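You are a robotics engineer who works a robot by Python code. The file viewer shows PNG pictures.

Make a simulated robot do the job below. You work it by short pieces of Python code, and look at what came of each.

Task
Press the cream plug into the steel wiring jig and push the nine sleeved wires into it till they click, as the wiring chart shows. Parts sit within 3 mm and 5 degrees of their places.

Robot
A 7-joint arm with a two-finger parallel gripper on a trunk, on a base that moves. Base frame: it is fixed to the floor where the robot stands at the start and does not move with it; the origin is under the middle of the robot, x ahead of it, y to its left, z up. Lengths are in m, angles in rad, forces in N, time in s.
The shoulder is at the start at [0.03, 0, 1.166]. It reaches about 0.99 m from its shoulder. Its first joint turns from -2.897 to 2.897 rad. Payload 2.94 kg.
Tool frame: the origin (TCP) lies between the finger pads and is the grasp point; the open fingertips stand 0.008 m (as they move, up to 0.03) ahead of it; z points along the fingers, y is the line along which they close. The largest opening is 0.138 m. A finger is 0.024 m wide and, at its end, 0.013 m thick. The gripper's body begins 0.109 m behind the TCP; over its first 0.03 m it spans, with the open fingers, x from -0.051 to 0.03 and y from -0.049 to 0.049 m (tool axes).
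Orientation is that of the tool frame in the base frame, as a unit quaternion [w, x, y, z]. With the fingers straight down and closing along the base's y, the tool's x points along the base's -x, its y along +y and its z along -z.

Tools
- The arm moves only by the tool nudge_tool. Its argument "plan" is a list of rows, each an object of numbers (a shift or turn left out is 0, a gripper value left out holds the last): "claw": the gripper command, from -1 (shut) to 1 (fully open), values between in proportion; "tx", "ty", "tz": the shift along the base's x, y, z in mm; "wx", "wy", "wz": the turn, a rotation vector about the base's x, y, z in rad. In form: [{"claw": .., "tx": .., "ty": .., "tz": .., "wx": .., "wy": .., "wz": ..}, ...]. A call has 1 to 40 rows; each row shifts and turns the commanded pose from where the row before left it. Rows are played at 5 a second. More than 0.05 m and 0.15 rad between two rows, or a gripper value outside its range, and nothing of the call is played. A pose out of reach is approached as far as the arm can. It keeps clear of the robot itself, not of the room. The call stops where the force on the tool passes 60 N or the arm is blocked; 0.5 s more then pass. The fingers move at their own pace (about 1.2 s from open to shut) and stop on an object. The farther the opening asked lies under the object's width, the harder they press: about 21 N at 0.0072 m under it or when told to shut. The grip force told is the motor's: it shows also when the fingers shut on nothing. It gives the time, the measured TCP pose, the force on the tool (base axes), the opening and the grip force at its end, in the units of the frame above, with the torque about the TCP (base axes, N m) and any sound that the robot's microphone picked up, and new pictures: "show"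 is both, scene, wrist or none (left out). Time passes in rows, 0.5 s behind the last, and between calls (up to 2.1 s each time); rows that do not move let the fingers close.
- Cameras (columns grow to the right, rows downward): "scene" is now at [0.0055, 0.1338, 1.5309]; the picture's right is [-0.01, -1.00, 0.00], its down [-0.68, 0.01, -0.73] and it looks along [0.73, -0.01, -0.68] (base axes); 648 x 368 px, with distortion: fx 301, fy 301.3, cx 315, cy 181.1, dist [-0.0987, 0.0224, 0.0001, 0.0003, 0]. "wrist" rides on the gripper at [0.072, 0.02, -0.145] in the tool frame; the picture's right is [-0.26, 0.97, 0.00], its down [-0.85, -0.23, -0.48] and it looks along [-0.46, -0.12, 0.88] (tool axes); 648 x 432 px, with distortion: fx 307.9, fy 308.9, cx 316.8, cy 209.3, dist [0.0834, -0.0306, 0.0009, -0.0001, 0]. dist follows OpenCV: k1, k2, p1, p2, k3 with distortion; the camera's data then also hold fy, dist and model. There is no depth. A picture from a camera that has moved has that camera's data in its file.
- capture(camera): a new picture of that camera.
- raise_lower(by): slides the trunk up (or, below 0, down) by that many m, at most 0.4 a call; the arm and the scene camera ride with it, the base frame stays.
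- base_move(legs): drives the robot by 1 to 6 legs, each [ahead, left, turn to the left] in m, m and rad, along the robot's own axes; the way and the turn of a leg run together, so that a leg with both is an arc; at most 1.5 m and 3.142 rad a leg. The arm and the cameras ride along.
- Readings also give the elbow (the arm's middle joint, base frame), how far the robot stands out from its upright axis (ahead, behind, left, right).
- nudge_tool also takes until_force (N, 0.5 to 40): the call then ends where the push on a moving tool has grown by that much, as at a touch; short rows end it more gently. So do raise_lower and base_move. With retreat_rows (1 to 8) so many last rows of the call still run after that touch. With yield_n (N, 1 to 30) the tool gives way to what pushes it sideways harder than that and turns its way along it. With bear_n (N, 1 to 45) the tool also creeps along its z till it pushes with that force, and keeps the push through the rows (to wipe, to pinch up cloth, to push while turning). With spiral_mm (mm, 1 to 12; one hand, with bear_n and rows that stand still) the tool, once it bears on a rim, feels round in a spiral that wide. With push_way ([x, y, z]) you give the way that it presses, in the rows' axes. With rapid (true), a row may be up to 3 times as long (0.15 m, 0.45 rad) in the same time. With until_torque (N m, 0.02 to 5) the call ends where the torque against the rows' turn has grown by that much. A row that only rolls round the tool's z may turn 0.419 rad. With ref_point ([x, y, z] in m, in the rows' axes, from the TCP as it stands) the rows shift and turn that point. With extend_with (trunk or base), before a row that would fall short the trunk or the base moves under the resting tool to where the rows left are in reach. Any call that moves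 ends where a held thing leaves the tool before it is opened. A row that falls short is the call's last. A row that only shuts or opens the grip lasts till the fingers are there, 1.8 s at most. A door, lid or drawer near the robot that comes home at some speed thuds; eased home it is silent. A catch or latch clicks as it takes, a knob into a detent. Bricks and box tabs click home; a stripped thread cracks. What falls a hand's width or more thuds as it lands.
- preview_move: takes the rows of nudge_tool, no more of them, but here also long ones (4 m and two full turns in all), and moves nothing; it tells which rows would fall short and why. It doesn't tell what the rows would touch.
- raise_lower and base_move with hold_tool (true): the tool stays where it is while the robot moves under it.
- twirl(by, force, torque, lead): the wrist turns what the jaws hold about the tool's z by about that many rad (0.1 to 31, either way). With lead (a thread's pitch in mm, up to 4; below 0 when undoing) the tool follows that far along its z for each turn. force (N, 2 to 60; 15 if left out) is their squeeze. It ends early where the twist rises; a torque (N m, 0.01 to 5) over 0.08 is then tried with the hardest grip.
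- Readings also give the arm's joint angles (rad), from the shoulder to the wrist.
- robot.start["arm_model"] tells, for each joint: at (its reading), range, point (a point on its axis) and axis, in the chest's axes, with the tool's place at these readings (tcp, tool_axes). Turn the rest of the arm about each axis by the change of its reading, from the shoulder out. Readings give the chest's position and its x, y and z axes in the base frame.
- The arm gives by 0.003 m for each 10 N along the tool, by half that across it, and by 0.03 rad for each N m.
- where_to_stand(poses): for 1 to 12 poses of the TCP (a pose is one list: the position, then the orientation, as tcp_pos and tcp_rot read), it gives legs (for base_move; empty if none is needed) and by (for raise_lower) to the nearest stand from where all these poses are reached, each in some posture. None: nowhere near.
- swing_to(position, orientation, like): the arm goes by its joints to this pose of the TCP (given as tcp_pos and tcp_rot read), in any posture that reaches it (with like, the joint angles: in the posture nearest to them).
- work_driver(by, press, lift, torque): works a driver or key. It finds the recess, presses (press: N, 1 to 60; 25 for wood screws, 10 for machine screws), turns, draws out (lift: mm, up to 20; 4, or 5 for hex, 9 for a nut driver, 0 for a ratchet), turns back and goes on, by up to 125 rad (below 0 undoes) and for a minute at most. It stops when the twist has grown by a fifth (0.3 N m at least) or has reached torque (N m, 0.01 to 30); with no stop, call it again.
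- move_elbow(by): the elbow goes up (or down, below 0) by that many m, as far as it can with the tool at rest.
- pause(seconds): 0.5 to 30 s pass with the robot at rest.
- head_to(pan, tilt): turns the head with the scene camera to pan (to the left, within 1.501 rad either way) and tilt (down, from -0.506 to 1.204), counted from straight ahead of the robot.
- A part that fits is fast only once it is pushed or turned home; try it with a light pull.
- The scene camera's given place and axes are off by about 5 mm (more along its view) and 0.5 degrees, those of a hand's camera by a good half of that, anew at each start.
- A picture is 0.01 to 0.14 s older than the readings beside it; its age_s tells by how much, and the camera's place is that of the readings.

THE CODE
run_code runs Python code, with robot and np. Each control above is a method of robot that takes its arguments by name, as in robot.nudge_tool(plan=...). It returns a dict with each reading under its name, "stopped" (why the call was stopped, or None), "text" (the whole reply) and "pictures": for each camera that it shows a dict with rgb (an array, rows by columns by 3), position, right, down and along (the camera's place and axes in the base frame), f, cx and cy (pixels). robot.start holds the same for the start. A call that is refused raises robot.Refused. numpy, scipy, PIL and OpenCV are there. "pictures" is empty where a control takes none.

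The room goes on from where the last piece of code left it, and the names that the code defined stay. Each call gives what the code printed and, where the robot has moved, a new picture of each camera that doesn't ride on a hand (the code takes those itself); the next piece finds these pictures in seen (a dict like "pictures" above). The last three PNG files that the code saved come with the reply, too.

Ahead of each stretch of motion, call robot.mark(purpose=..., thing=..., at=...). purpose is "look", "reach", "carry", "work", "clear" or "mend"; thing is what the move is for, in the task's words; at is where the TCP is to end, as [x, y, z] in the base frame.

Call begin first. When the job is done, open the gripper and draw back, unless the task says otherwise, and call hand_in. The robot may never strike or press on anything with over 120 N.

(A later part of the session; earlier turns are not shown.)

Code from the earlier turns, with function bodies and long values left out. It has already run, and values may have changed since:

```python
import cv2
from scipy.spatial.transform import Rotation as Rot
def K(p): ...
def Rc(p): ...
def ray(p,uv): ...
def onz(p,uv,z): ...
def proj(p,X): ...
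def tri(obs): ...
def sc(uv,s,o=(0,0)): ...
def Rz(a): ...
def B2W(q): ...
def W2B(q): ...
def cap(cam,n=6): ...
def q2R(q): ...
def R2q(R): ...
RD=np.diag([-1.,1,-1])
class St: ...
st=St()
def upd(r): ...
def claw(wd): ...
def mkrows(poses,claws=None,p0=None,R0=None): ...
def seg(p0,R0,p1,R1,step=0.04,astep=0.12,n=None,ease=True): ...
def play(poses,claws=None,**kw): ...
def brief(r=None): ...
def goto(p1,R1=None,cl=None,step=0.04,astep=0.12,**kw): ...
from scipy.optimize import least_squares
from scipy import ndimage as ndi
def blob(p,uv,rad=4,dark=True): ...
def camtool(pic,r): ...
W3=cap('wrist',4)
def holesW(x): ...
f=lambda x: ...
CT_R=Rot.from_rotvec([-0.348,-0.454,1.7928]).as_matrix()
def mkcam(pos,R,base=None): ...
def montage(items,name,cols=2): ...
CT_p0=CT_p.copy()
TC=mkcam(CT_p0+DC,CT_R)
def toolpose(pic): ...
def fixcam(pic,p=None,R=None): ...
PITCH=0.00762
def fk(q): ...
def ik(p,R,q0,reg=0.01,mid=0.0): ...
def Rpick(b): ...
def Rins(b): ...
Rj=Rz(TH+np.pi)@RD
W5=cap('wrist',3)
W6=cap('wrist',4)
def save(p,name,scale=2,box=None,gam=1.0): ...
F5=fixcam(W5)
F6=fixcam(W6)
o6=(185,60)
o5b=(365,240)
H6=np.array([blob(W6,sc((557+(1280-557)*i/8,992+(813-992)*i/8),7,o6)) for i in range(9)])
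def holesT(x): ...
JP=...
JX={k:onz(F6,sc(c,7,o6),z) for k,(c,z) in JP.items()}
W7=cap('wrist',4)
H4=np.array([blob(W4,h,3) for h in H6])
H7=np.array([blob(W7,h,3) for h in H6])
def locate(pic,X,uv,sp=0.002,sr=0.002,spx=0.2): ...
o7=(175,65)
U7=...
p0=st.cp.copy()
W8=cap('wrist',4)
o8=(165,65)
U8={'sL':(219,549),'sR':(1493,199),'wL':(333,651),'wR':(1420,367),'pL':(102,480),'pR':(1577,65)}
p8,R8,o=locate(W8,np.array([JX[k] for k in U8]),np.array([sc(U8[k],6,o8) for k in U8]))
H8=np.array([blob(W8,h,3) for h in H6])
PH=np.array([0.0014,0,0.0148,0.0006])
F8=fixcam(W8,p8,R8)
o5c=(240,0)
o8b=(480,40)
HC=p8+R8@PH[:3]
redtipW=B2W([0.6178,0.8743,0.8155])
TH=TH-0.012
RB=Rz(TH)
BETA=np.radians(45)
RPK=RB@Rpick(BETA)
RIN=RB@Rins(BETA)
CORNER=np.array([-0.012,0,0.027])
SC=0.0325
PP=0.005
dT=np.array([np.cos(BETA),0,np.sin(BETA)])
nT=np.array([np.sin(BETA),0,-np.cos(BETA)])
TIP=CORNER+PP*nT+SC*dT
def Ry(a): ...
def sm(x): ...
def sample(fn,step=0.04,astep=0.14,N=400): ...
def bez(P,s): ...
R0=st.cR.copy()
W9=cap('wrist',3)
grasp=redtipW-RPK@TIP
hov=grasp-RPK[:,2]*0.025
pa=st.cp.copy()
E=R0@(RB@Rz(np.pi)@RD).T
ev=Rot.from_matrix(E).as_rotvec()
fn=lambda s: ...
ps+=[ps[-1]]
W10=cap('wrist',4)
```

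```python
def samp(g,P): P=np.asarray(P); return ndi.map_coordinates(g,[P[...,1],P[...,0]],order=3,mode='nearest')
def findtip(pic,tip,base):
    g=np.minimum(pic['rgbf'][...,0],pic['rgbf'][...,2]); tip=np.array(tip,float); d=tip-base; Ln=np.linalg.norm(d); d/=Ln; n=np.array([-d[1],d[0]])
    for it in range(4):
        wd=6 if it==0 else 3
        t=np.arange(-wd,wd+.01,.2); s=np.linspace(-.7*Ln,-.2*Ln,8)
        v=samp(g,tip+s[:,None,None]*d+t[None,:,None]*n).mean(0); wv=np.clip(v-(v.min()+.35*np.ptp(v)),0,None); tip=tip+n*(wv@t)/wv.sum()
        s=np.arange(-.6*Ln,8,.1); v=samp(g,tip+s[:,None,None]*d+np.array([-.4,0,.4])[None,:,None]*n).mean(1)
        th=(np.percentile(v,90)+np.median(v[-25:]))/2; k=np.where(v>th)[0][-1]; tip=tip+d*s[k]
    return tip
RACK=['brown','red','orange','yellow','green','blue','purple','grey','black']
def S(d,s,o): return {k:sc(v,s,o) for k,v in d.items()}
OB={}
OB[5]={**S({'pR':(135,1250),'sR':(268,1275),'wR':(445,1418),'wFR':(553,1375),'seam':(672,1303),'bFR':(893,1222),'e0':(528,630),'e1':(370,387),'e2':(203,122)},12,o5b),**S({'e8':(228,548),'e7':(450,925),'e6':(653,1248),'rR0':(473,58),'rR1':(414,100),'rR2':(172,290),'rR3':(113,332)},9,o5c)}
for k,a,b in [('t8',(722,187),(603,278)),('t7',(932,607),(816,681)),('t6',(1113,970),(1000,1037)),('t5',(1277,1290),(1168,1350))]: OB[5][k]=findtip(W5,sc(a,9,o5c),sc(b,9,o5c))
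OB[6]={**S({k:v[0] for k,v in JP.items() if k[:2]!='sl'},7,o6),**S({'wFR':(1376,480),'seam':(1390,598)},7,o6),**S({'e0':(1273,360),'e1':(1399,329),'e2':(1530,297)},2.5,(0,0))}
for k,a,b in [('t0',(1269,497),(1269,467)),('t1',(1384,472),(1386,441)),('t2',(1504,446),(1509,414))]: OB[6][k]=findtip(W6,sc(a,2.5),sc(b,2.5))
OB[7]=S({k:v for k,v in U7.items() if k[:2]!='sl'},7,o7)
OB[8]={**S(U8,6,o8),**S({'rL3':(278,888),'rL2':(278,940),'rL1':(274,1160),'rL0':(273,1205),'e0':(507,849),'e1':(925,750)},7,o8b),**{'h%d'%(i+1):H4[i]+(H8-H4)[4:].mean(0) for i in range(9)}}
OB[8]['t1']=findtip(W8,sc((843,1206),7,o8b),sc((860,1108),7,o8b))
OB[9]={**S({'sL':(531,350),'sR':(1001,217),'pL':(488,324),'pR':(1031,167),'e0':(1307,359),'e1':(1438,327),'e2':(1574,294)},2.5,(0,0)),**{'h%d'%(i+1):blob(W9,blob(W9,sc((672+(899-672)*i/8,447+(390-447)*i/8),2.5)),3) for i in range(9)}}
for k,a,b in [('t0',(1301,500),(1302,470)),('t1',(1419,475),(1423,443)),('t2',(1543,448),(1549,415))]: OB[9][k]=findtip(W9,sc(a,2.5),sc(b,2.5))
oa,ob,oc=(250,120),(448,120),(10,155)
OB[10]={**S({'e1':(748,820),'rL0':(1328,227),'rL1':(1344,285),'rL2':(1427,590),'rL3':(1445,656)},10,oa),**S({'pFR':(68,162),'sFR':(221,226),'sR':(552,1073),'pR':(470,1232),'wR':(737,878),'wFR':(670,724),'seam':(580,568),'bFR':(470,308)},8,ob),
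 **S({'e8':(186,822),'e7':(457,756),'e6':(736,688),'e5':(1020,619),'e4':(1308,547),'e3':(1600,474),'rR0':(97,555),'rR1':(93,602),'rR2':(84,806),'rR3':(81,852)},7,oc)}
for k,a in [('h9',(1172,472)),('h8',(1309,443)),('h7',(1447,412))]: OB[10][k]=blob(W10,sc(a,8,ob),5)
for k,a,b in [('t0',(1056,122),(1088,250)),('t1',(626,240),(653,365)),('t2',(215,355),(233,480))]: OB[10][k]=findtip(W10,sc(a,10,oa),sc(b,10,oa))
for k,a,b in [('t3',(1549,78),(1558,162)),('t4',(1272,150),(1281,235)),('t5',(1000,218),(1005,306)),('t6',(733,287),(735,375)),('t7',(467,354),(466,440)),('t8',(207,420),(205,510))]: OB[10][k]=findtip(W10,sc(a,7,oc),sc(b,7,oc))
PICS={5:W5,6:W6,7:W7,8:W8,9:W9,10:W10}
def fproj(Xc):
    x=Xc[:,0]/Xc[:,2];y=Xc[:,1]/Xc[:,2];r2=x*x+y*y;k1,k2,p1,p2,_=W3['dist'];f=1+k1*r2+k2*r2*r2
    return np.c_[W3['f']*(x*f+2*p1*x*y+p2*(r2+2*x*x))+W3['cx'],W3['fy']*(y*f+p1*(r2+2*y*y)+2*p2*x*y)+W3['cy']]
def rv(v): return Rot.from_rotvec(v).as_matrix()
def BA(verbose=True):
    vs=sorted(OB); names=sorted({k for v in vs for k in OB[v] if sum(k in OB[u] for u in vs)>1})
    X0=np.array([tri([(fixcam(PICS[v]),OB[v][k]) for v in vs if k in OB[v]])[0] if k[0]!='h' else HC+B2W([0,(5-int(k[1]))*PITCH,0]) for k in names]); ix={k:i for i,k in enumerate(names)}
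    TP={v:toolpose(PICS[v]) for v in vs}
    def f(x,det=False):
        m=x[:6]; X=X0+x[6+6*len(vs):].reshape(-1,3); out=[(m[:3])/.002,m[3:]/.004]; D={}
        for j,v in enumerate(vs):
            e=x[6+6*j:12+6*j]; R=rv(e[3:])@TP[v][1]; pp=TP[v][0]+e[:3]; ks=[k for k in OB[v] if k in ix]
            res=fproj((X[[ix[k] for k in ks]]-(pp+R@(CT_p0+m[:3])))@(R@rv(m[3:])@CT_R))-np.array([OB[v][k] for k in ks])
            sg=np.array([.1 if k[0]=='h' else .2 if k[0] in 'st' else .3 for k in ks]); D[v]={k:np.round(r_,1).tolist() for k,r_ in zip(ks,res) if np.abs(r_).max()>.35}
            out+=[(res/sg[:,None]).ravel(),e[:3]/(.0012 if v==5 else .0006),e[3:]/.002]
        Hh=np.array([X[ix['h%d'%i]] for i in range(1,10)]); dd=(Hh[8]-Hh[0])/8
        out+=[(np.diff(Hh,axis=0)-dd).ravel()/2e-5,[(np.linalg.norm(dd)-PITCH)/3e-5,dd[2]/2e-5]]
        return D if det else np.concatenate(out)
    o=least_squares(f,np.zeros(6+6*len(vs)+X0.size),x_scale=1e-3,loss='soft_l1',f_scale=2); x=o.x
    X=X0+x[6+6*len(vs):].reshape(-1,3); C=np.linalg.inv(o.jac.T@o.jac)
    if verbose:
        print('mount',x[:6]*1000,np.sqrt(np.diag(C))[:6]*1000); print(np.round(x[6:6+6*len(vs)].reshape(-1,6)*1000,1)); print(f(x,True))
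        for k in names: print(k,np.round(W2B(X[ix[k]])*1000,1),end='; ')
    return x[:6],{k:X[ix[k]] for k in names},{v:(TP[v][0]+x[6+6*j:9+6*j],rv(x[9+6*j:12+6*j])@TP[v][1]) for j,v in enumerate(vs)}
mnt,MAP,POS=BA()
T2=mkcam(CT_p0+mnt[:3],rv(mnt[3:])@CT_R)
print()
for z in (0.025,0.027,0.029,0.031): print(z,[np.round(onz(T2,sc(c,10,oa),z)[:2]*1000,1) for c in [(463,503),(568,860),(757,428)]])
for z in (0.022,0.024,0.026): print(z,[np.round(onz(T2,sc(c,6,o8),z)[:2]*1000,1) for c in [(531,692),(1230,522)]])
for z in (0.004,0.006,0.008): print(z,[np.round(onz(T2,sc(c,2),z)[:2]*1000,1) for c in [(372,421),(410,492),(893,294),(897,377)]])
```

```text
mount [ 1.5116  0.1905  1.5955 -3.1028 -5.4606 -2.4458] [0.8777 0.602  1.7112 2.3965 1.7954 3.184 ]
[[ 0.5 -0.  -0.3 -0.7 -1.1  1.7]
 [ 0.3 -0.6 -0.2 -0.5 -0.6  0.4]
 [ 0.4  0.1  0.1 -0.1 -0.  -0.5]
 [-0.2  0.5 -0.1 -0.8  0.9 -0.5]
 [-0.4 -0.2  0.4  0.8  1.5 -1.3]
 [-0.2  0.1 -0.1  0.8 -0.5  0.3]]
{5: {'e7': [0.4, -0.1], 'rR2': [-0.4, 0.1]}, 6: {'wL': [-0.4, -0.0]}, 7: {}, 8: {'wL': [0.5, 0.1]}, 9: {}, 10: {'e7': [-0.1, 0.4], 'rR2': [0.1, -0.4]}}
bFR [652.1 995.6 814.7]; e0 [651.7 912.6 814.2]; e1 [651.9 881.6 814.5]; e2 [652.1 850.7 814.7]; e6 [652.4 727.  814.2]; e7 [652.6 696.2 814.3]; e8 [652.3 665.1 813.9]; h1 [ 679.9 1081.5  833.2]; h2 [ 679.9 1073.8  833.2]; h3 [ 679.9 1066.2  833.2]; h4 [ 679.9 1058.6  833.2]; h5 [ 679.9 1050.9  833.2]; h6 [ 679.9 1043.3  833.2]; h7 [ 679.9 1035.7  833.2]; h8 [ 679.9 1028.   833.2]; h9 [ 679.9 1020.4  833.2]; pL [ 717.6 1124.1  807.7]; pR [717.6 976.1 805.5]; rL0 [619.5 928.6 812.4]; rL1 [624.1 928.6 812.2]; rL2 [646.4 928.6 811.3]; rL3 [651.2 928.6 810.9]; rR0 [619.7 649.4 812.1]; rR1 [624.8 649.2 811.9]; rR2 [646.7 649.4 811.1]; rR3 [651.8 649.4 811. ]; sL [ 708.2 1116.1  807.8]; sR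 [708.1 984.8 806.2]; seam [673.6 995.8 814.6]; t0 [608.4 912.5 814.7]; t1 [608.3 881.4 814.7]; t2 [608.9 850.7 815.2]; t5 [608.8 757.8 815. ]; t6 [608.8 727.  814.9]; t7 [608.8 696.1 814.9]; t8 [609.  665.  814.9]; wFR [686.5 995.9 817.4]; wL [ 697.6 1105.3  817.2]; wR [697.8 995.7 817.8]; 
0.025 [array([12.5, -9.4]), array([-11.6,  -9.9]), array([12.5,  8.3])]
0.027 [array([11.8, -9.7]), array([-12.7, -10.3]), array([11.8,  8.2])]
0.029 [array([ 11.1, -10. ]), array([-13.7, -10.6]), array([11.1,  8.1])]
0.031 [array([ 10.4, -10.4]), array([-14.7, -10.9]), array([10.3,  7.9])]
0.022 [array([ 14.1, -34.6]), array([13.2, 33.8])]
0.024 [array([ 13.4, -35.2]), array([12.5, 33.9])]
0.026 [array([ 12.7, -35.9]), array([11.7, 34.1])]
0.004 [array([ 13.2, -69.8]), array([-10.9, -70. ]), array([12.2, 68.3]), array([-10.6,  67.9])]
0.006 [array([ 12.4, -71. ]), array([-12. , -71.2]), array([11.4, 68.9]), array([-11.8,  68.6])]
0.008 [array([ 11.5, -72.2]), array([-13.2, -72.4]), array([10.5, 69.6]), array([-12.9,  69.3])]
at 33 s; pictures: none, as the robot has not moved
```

```python
TC=T2; CORNER=np.array([-0.012,-0.0007,0.0262]); TIP=CORNER+PP*nT+SC*dT
F10=fixcam(W10,*POS[10])
for i in (3,4): MAP['t%d'%i]=onz(F10,OB[10]['t%d'%i],.8149)
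for i in (3,4,5): MAP['e%d'%i]=onz(F10,OB[10]['e%d'%i],.8143)
MAP['sFR']=onz(F10,OB[10]['sFR'],.8062); MAP['pFR']=onz(F10,OB[10]['pFR'],.8055)
for i in range(9): print(RACK[i],np.round(W2B(MAP['t%d'%i])*1000,1),np.round(W2B(MAP['e%d'%i])*1000,1))
def rays(p,UV):
    x=cv2.undistortPointsIter(np.array(UV,float).reshape(-1,1,2),K(p),np.array(p['dist'],float),None,None,(3,30,1e-8))[:,0]
    return np.c_[x,np.ones(len(x))]@Rc(p).T
def match(ref,cur,X,h=7,sr=7,nrm=np.array([0,0,1.])):
    c=proj(cur,X)[0]
    if not(h+3<c[0]<644-h and h+3<c[1]<428-h): return None
    yy,xx=np.mgrid[-h:h+1,-h:h+1]; off=np.c_[xx.ravel(),yy.ravel()]; d=rays(cur,c+off); P=cur['position']+d*(((X-cur['position'])@nrm)/(d@nrm))[:,None]
    U=proj(ref,P); T=np.stack([samp(ref['rgbf'][...,k],U) for k in range(3)],-1).reshape(2*h+1,2*h+1,3).astype(np.float32)
    I=cv2.getRectSubPix(cur['rgbf'].astype(np.float32),(2*(h+sr)+1,)*2,tuple(map(float,c))); M=cv2.matchTemplate(I,T,cv2.TM_CCOEFF_NORMED); j,i=np.unravel_index(M.argmax(),M.shape)
    if i in(0,2*sr) or j in(0,2*sr): return None
    A=M[j-1:j+2,i-1:i+2].astype(float); g=np.array([A[1,2]-A[1,0],A[2,1]-A[0,1]])/2; xy=(A[2,2]+A[0,0]-A[0,2]-A[2,0])/4
    dd=-np.linalg.solve([[A[1,2]+A[1,0]-2*A[1,1],xy],[xy,A[2,1]+A[0,1]-2*A[1,1]]],g)
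    return c+[i-sr,j-sr]+np.clip(dd,-1,1),M.max()
gone=set()
def locate(pic,X,uv,sp=0.0008,sr=0.002,spx=0.25):
    p0,R0=toolpose(pic)
    def f(x): return np.r_[(proj(fixcam(pic,p0+x[:3],rv(x[3:])@R0),X)-uv).ravel()/spx,x[:3]/sp,x[3:]/sr]
    o=least_squares(f,np.zeros(6),x_scale=1e-3,loss='soft_l1',f_scale=1.5); return p0+o.x[:3],rv(o.x[3:])@R0,o
def locpick(pic):
    cur=fixcam(pic); ks=[];U=[];X=[]
    for k in ['t%d'%i for i in range(9) if i not in gone]+['rL0','rL3','rR0','rR3','sFR','sR','pFR','pR','h9']:
        Xk=onz(F10,OB[10][k],MAP[k][2]); m=match(F10,cur,Xk,h=9 if k[0]=='s' else 6)
        if m and m[1]>.88: ks.append(k);U.append(m[0]);X.append(Xk)
    p,R,o=locate(pic,np.array(X),np.array(U)); print('loc',len(ks),np.round(o.x*1000,1),'res',np.round(np.abs(o.fun[:-6]*.25).reshape(-1,2).max(1),1))
    return p,R,dict(zip(ks,U))
p_,R_=POS[10]; tipW=onz(F10,OB[10]['t1'],.8147)
dR=Rot.from_matrix(RPK@R_.T).as_rotvec(); print(W2B(dR))
dp=tipW-RPK@TIP-p_; print(W2B(dp))
ps=seg(st.cp,st.cR,st.cp+dp,rv(dR*.7)@st.cR,n=3); play(ps+[ps[-1]]); brief()
W11=cap('wrist',3); p_,R_,U=locpick(W11); print('tip err',W2B(tipW-p_-R_@TIP)*1000); save(W11,'a.png',8,(230,110,410,260),.8)
```

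```text
brown [608.4 912.5 814.7] [651.7 912.6 814.2]
red [608.3 881.4 814.7] [651.9 881.6 814.5]
orange [608.9 850.7 815.2] [652.1 850.7 814.7]
yellow [608.8 819.7 814.9] [651.7 819.8 814.3]
green [608.8 788.7 814.9] [652.  788.9 814.3]
blue [608.8 757.8 815. ] [652.2 757.9 814.3]
purple [608.8 727.  814.9] [652.4 727.  814.2]
grey [608.8 696.1 814.9] [652.6 696.2 814.3]
black [609.  665.  814.9] [652.3 665.1 813.9]
[ 0.004   0.0024 -0.0004]
[-0.0155  0.0005 -0.0199]
t 34.4 B [0.6515 0.8833 0.8364] err mm [-1.   1.2  0.5] rot [-0.008 -0.007  0.002] F [ 0.   0.4 -0.4] w 0.0175 0.0 stop None {"joints allow a turn about the tool's z of": [3.491, -3.491]}
loc 15 [-0.7 -1.1  0.   0.1 -0.9  0.9] res [0.4 0.2 0.1 0.2 0.1 0.2 0.1 0.2 0.1 0.4 0.1 0.1 0.1 0.1 0.1]
tip err [-0.3635 -0.8255  0.2314]
at 34 s; pictures: scene, a.png
```

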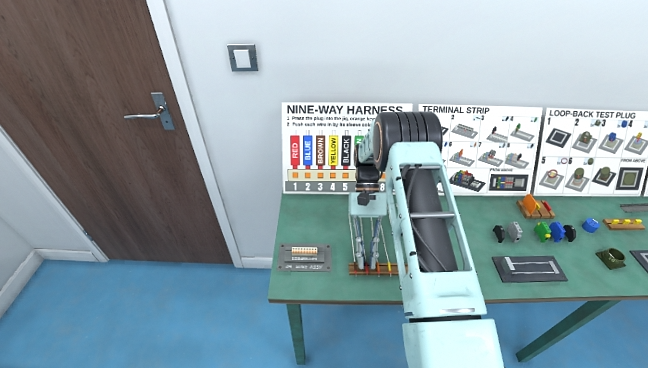

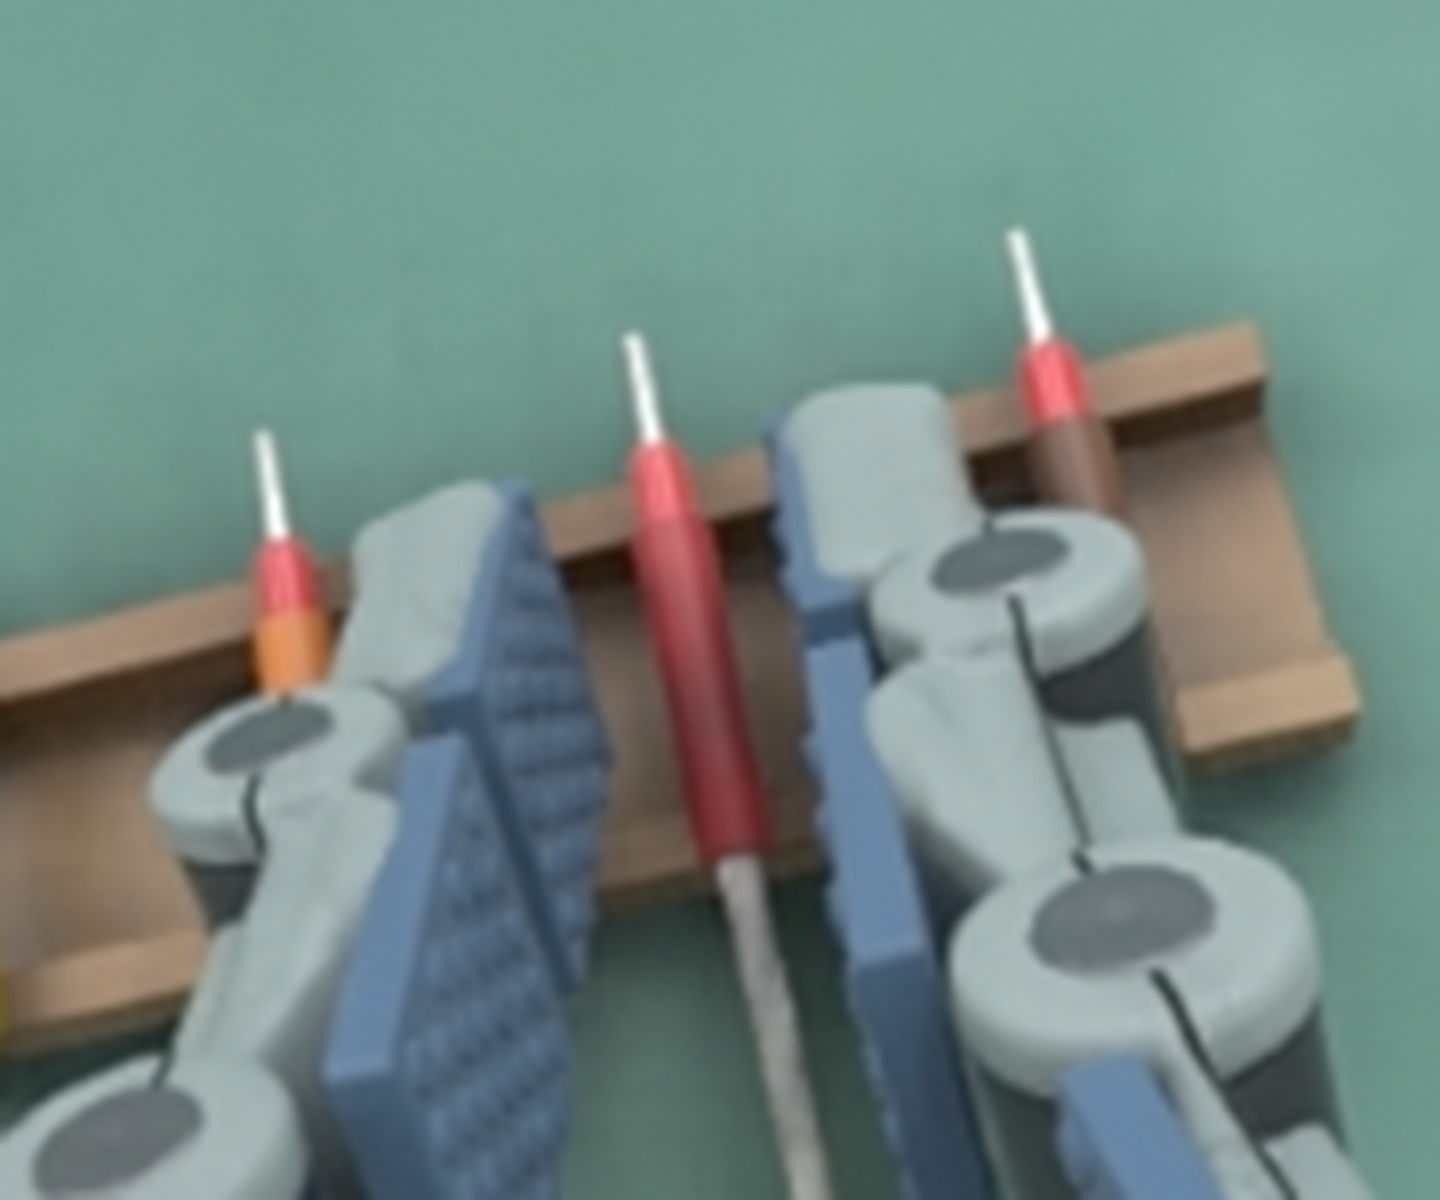

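```python
p1=st.cp+B2W([0,-0.0007,0])
play([(p1,st.cR),(p1,st.cR)],[None,-1]); brief()
W12=cap('wrist',3); gone={1}; p_,R_,U=locpick(W12); print('tip err',W2B(tipW-p_-R_@TIP)*1000); save(W12,'a.png',10,(250,130,390,250),.8)
```

```text
t 35.3 B [0.6509 0.8827 0.8367] err mm [-1.7  1.2  0.8] rot [-0.    -0.006  0.003] F [-0.7  0.1  0.7] w 0.0059 19.7 stop None {"joints allow a turn about the tool's z of": [3.491, -3.491]}
loc 14 [-0.2  0.2 -0.8  0.4 -1.7 -0.4] res [0.2 0.4 0.2 0.2 0.2 0.3 0.1 0.2 0.1 0.2 0.1 0.1 0.2 0.1]
tip err [-0.2189  0.1901 -0.2342]
at 35 s; pictures: scene, a.png
```

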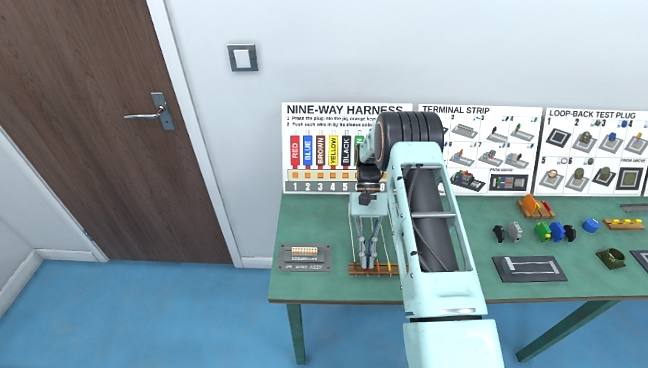

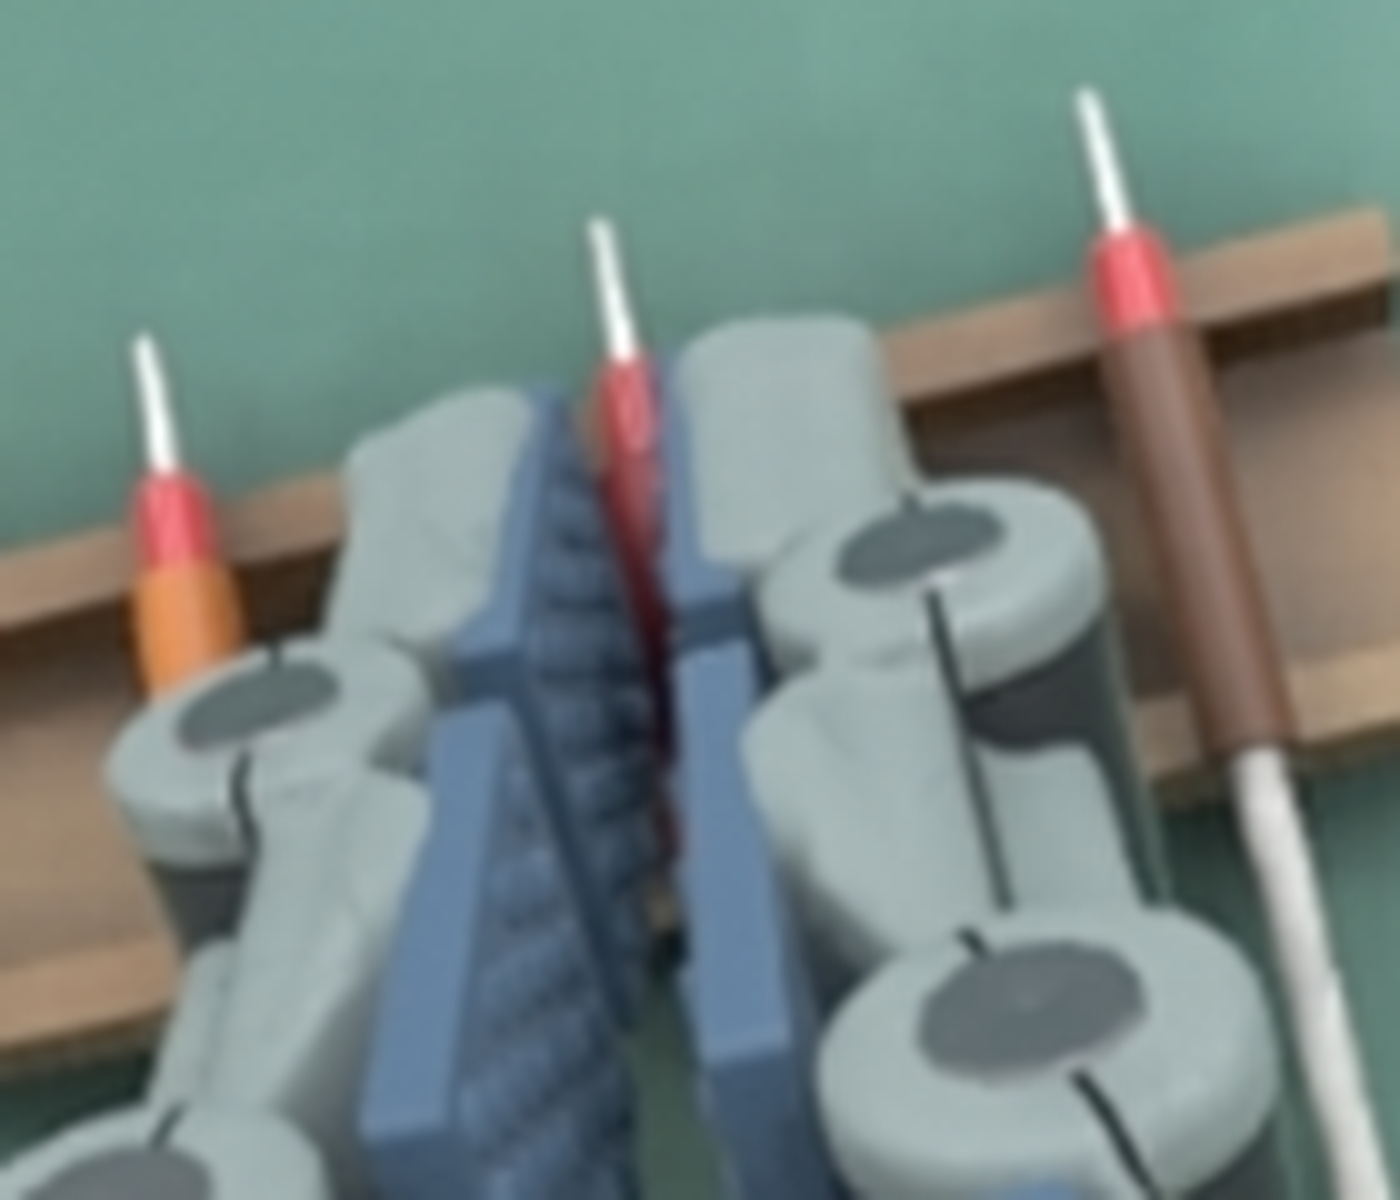

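```python
def hole(k): return (MAP['h5']+(MAP['h1']-MAP['h9'])/8*(5-k))
def seetip(pic,tipT=None):
    tipT=TIP if tipT is None else tipT
    return findtip(pic,proj(TC,tipT)[0],proj(TC,tipT-dT*.01)[0])
u12=seetip(W12); tipT=R_.T@(onz(fixcam(W12,p_,R_),u12,.8148)-p_); print(u12,tipT*1000,TIP*1000)
def carrypath(k,H=0.16,end=0.012):
    a=st.cp+st.cR@TIP; b=hole(k)+[0,0,end]; Ra=st.cR.copy(); wv=Rot.from_matrix(RIN@Ra.T).as_rotvec()
    def fn(s):
        R=rv(wv*sm((s-.03)/.87))@Ra
        return bez([a,a+[0,0,H*1.3],b+B2W([0,-.05,H*1.0]),b+B2W([0,-.012,.02]),b],s)-R@TIP,R
    return sample(fn)
ps,tt=carrypath(1); print(len(ps),robot.preview_move(plan=mkrows(ps))['text'])
print(np.array([W2B(p+R@TIP) for p,R in ps]))
robot.mark(purpose='carry',thing='red wire',at=list(hole(1)-RIN@TIP))
play(ps[:8]); brief(); print(st.r['joint angles'])
W13=cap('wrist',3); print(seetip(W13)); S13=cap('scene',2); save(W13,'a.png',2); save(S13,'b.png',6,(250,130,480,310))
```

```text
[309.385  151.9406] [14.3591 -0.9985 45.6761] [14.5165 -0.7    45.6454]
20 every row is in reach
[[0.6101 0.8811 0.8292]
 [0.6113 0.8836 0.8575]
 [0.6148 0.8915 0.8933]
 [0.6209 0.9053 0.9241]
 [0.6271 0.9195 0.942 ]
 [0.6328 0.9328 0.9522]
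 [0.638  0.9455 0.9579]
 [0.643  0.9577 0.9604]
 [0.6476 0.9694 0.9604]
 [0.652  0.9808 0.9585]
 [0.6561 0.9918 0.9548]
 [0.66   1.0026 0.9495]
 [0.6637 1.0131 0.9427]
 [0.6671 1.0234 0.9344]
 [0.6703 1.0336 0.9244]
 [0.6733 1.0438 0.9125]
 [0.676  1.0542 0.8978]
 [0.6785 1.0662 0.8773]
 [0.6798 1.0765 0.8555]
 [0.6799 1.0815 0.8452]]
t 37.3 B [0.6699 0.9611 0.9983] err mm [-2.   0.4 -0.1] rot [ 0.    -0.008 -0.001] F [ 0.4  0.2 -0.1] w 0.0059 19.7 stop None {"joints allow a turn about the tool's z of": [4.189, -3.491]}
[0.052, 0.661, 0.188, 1.564, 0.061, 1.297, -0.415]
[307.0763 149.9596]
at 39 s; pictures: scene, a.png, b.png
```

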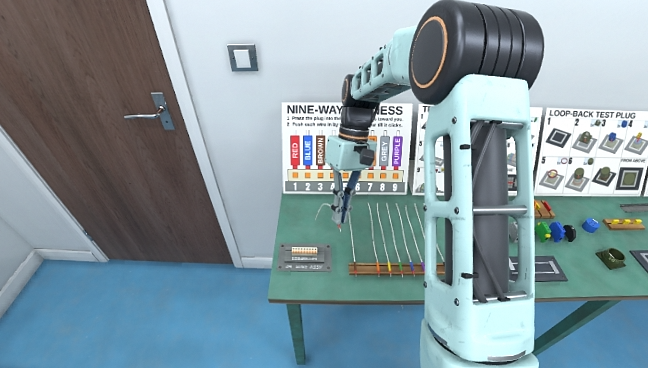

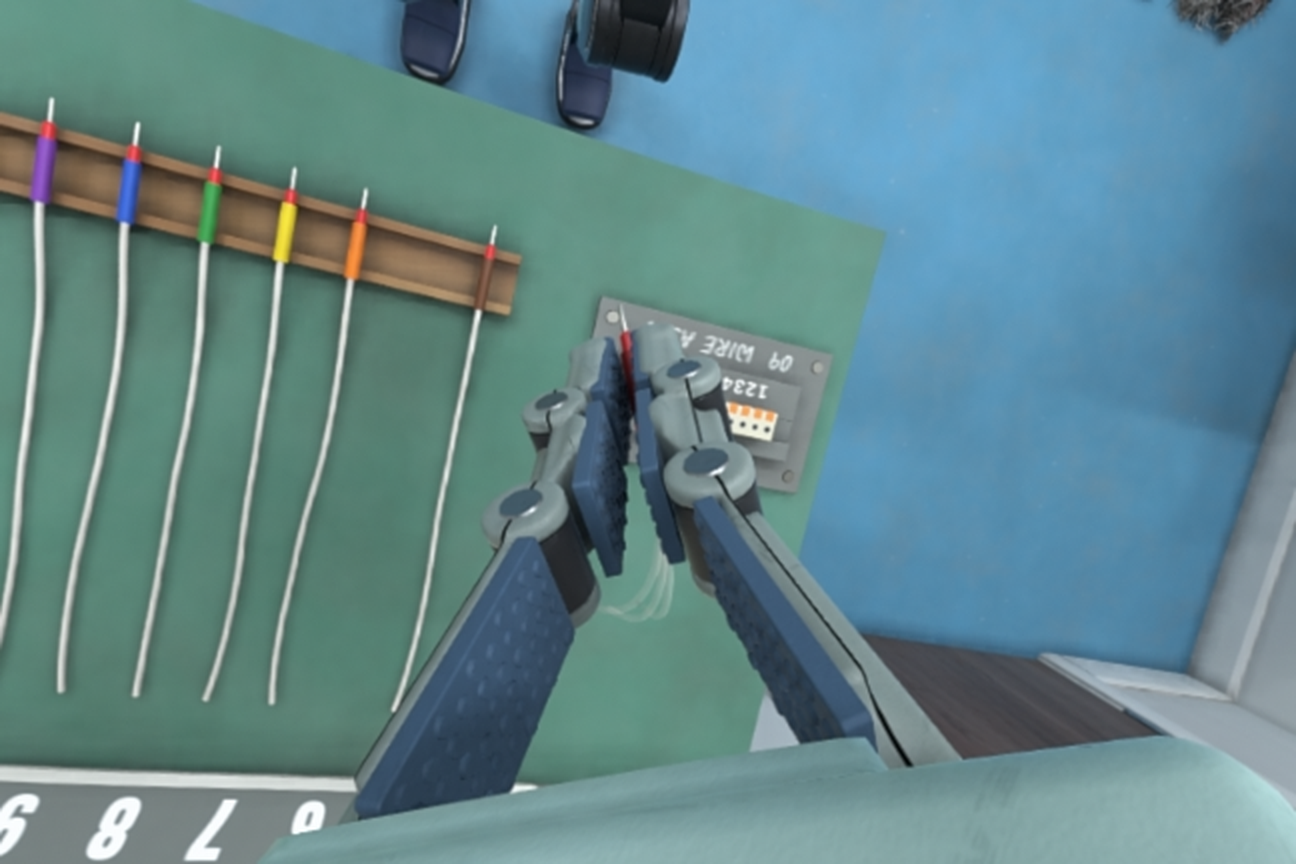

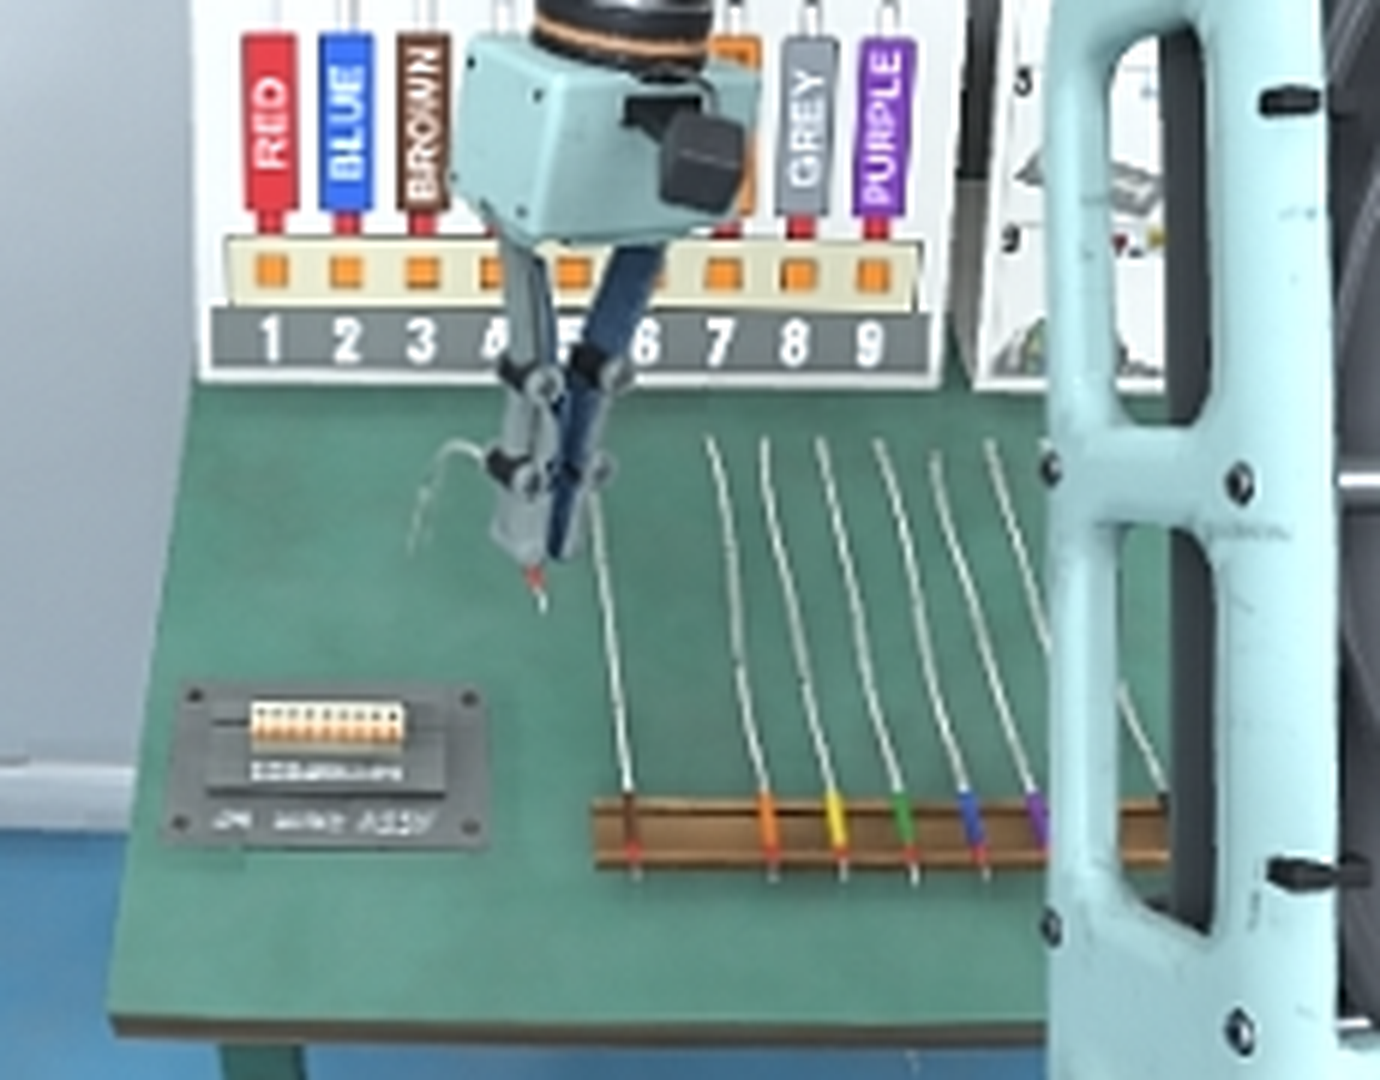

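```python
play(ps[8:]+[ps[-1]]); brief(); print(st.r['joint angles'])
W14=cap('wrist',1); S14=cap('scene',1); save(W14,'a.png',2); save(S14,'b.png',6,(230,130,460,310)); save(W14,'c.png',10,(240,70,380,200))
```

```text
t 42.8 B [0.6768 1.0598 0.8885] err mm [-2.4  0.4  0.8] rot [ 0.005 -0.002 -0.005] F [-0.4  0.5  0.5] w 0.0059 20.2 stop None {"joints allow a turn about the tool's z of": [5.585, -2.269]}
[0.665, 1.014, 0.782, 1.958, 0.333, 0.456, -1.986]
at 43 s; pictures: scene, a.png, b.png, c.png
```

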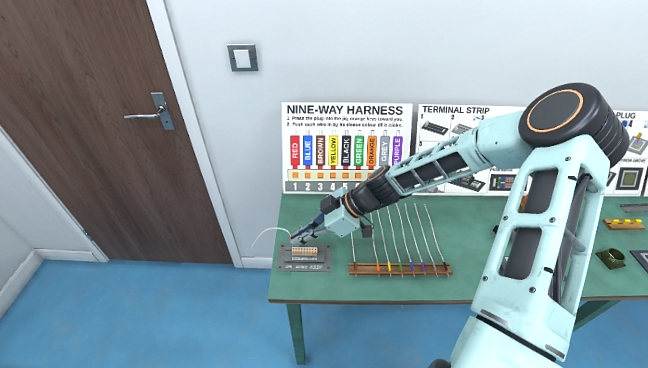

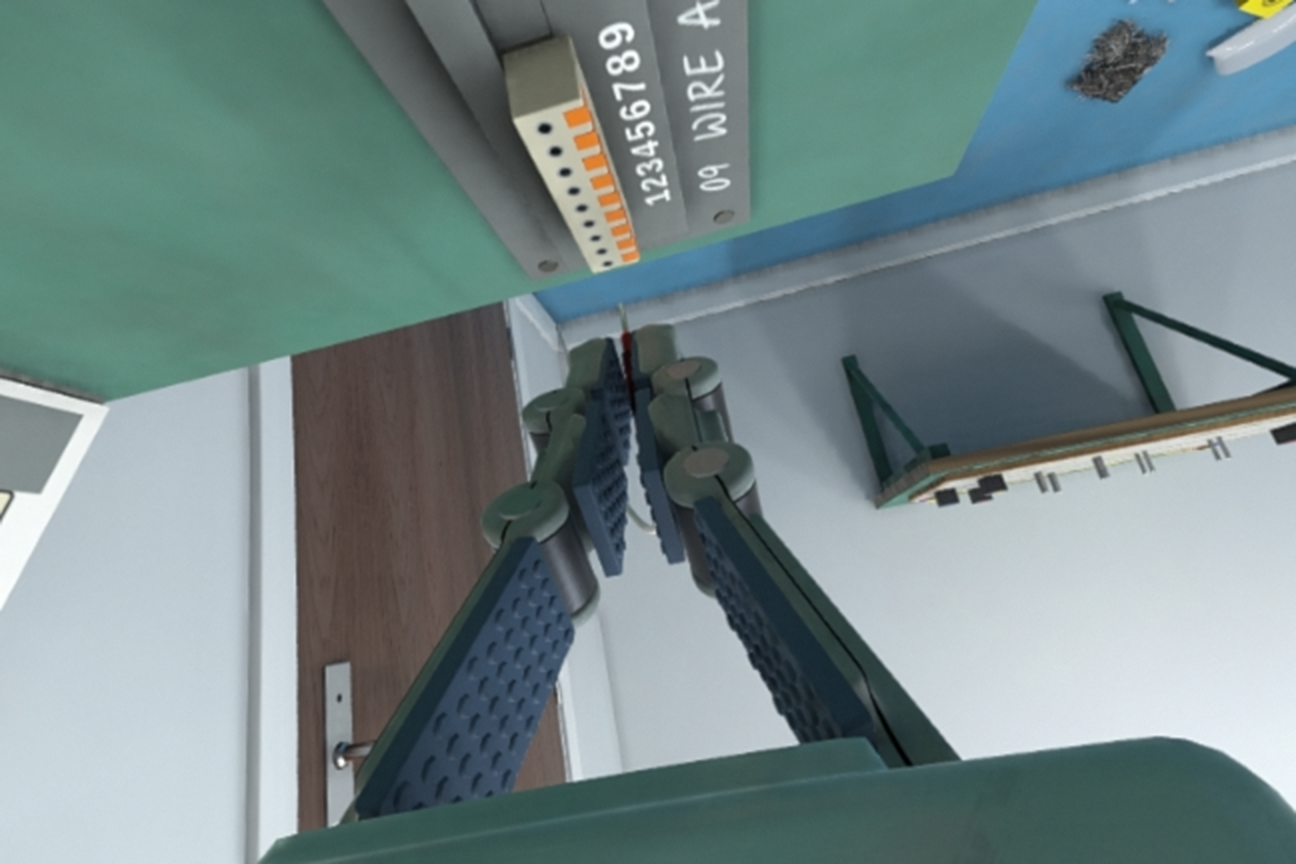

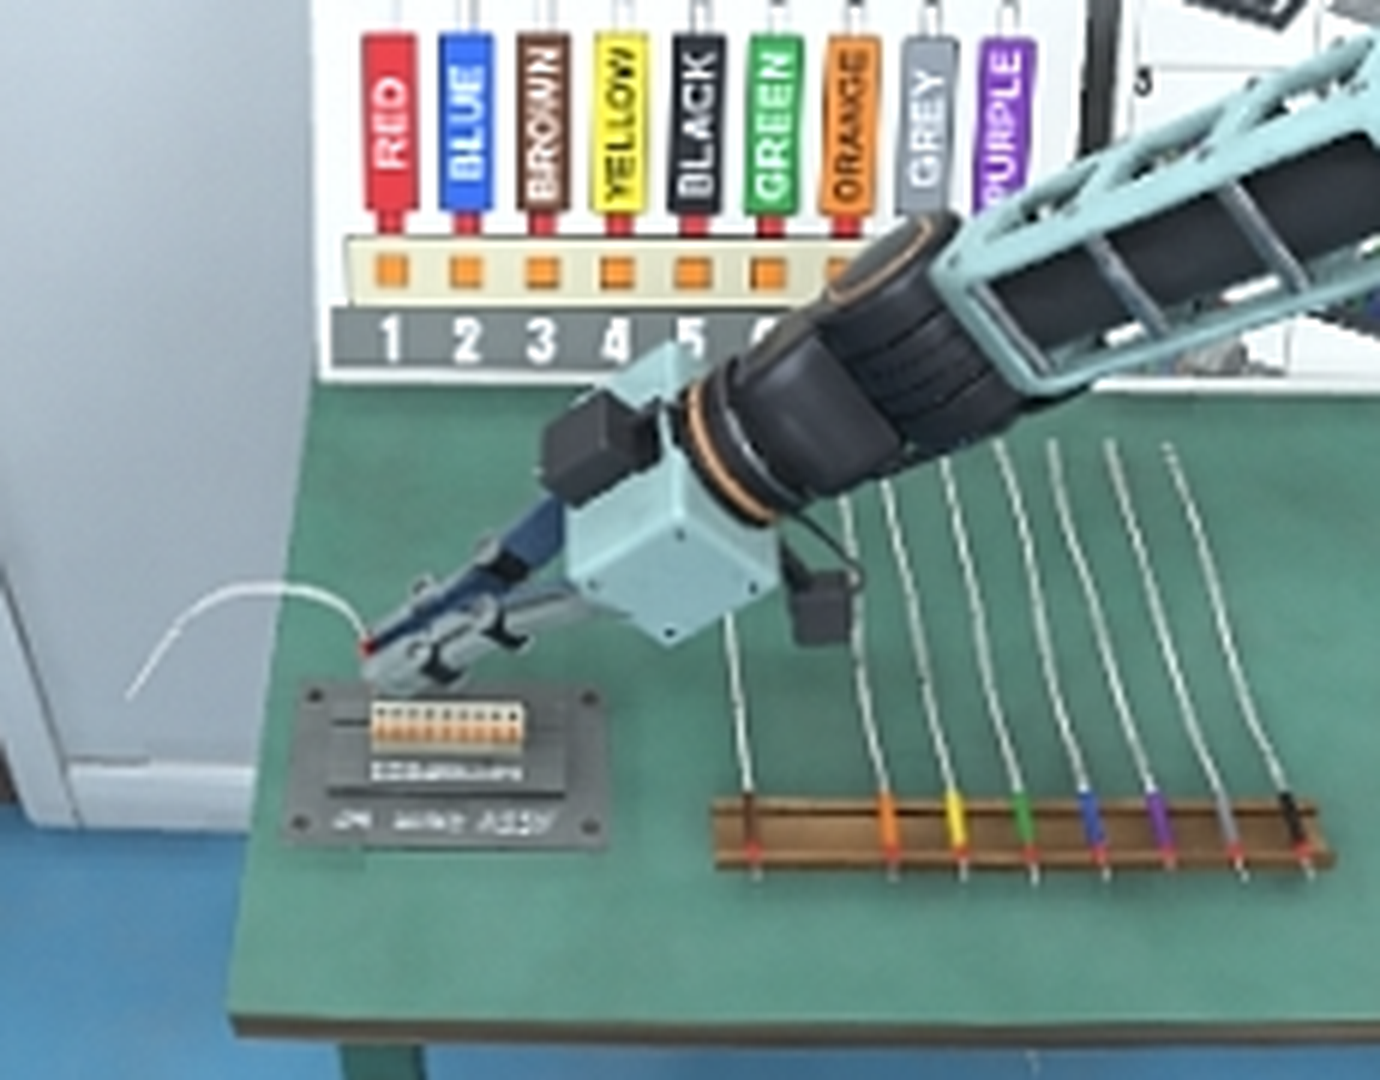

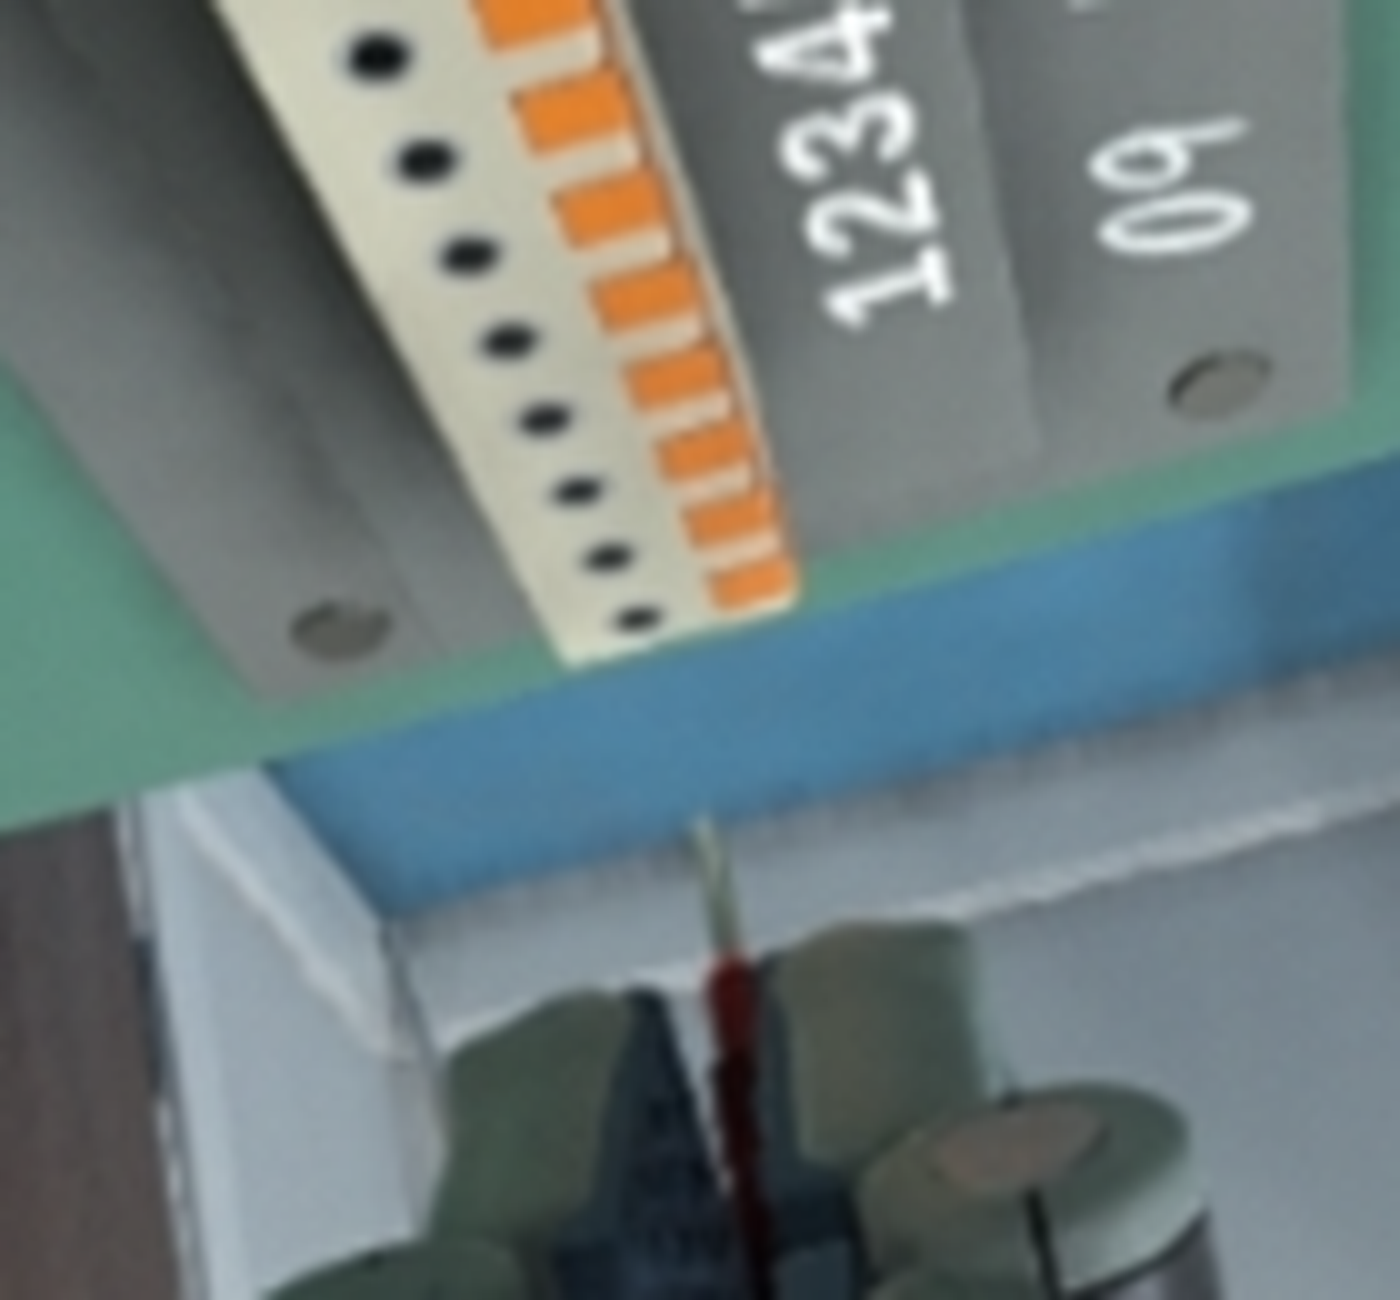

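```python
W14=cap('wrist',1)
oi=(240,70)
hs=[sc(c,10,oi) for c in [(637,618),(608,556),(578,490),(545,419),(509,341),(469,255),(426,162),(379,57)]]+[sc((545,128),2)]
OB[14]={'h%d'%(i+1):blob(W14,h,3 if i<6 else 4) for i,h in enumerate(hs)}; print(np.array([OB[14]['h%d'%(i+1)]-h for i,h in enumerate(hs)]).T)
sh=np.median([OB[14]['h%d'%(i+1)]-h for i,h in enumerate(hs)],0)
OB[14].update({k:v+sh for k,v in S({'sL':(341,633),'pL':(264,711)},10,oi).items()}); PICS[14]=W14
p_,R_,o=locate(W14,np.array([hole(i) for i in range(1,10)]),np.array([OB[14]['h%d'%i] for i in range(1,10)]),sp=.0015,spx=.08); print(o.x*1000,np.round(o.fun[:-6]*.08,2))
print('tip-hole',W2B(p_+R_@tipT-hole(1))*1000,'axis',W2B(R_@dT))
m2,MAP2,POS2=BA()
```

```text
[[-0.0846 -0.0763 -0.1866 -0.202  -0.2351 -0.2059 -0.2378 -0.2856 -0.5731]
 [-0.0524  0.023  -0.0153 -0.1047 -0.1313 -0.1029 -0.2774 -0.1625 -0.0929]]
[ 1.7882  0.4098  1.5764  0.4614 -0.3672 -4.3648] [-0.05  0.02 -0.01  0.01  0.03  0.01  0.   -0.01  0.01 -0.02  0.01 -0.02 -0.01  0.04 -0.07  0.04  0.1  -0.05]
tip-hole [-1.2097  1.1678 14.6373] axis [ 0.0014  0.0029 -1.    ]
mount [ 0.763   0.2159  3.0349 -1.2901 -6.0787 -5.3435] [0.4646 0.461  0.7441 1.5236 1.6748 2.5037]
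[[ 0.1 -0.3 -0.7 -0.7 -0.9  2.1]
 [ 0.3 -0.6 -0.3 -0.5 -0.7  0.7]
 [ 0.4  0.1  0.1 -0.1 -0.  -0.4]
 [-0.2  0.6 -0.1 -1.2  0.8 -0.3]
 [-0.4 -0.2  0.4  0.8  1.5 -1.1]
 [-0.2  0.3 -0.2  0.7 -0.2  0.2]
 [ 0.2 -0.2  0.2  0.5 -0.4 -0.6]]
{5: {'e7': [0.4, -0.1], 'rR2': [-0.4, 0.1]}, 6: {'wL': [-0.4, -0.0]}, 7: {}, 8: {'wL': [0.4, 0.1]}, 9: {}, 10: {'rR2': [0.1, -0.4]}, 14: {}}
bFR [651.4 995.7 813.2]; e0 [651.3 912.7 812.7]; e1 [651.6 881.8 813. ]; e2 [651.8 851.  813.2]; e6 [652.6 727.3 812.8]; e7 [652.9 696.6 812.8]; e8 [652.7 665.6 812.4]; h1 [ 678.8 1081.6  831.7]; h2 [ 678.8 1073.9  831.8]; h3 [ 678.9 1066.3  831.8]; h4 [ 678.9 1058.7  831.8]; h5 [ 678.9 1051.   831.8]; h6 [ 678.9 1043.4  831.8]; h7 [ 679.  1035.8  831.8]; h8 [ 679.  1028.1  831.8]; h9 [ 679.  1020.5  831.8]; pL [ 716.1 1125.3  804.5]; pR [716.9 976.4 804.1]; rL0 [619.  928.6 810.9]; rL1 [623.6 928.6 810.7]; rL2 [645.9 928.7 809.8]; rL3 [650.7 928.7 809.4]; rR0 [620.2 649.8 810.6]; rR1 [625.2 649.6 810.4]; rR2 [647.1 649.8 809.6]; rR3 [652.3 649.8 809.5]; sL [ 706.7 1117.   804.7]; sR [707.4 985.  804.8]; seam [672.8 995.9 813.2]; t0 [608.  912.4 813.3]; t1 [608.  881.4 813.2]; t2 [608.7 850.7 813.7]; t5 [608.9 758.  813.5]; t6 [609.1 727.2 813.4]; t7 [609.2 696.4 813.4]; t8 [609.4 665.3 813.4]; wFR [685.7 996.  816. ]; wL [ 696.3 1105.7  815.2]; wR [697.  995.9 816.4];
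at 44 s; pictures: none, as the robot has not moved
```

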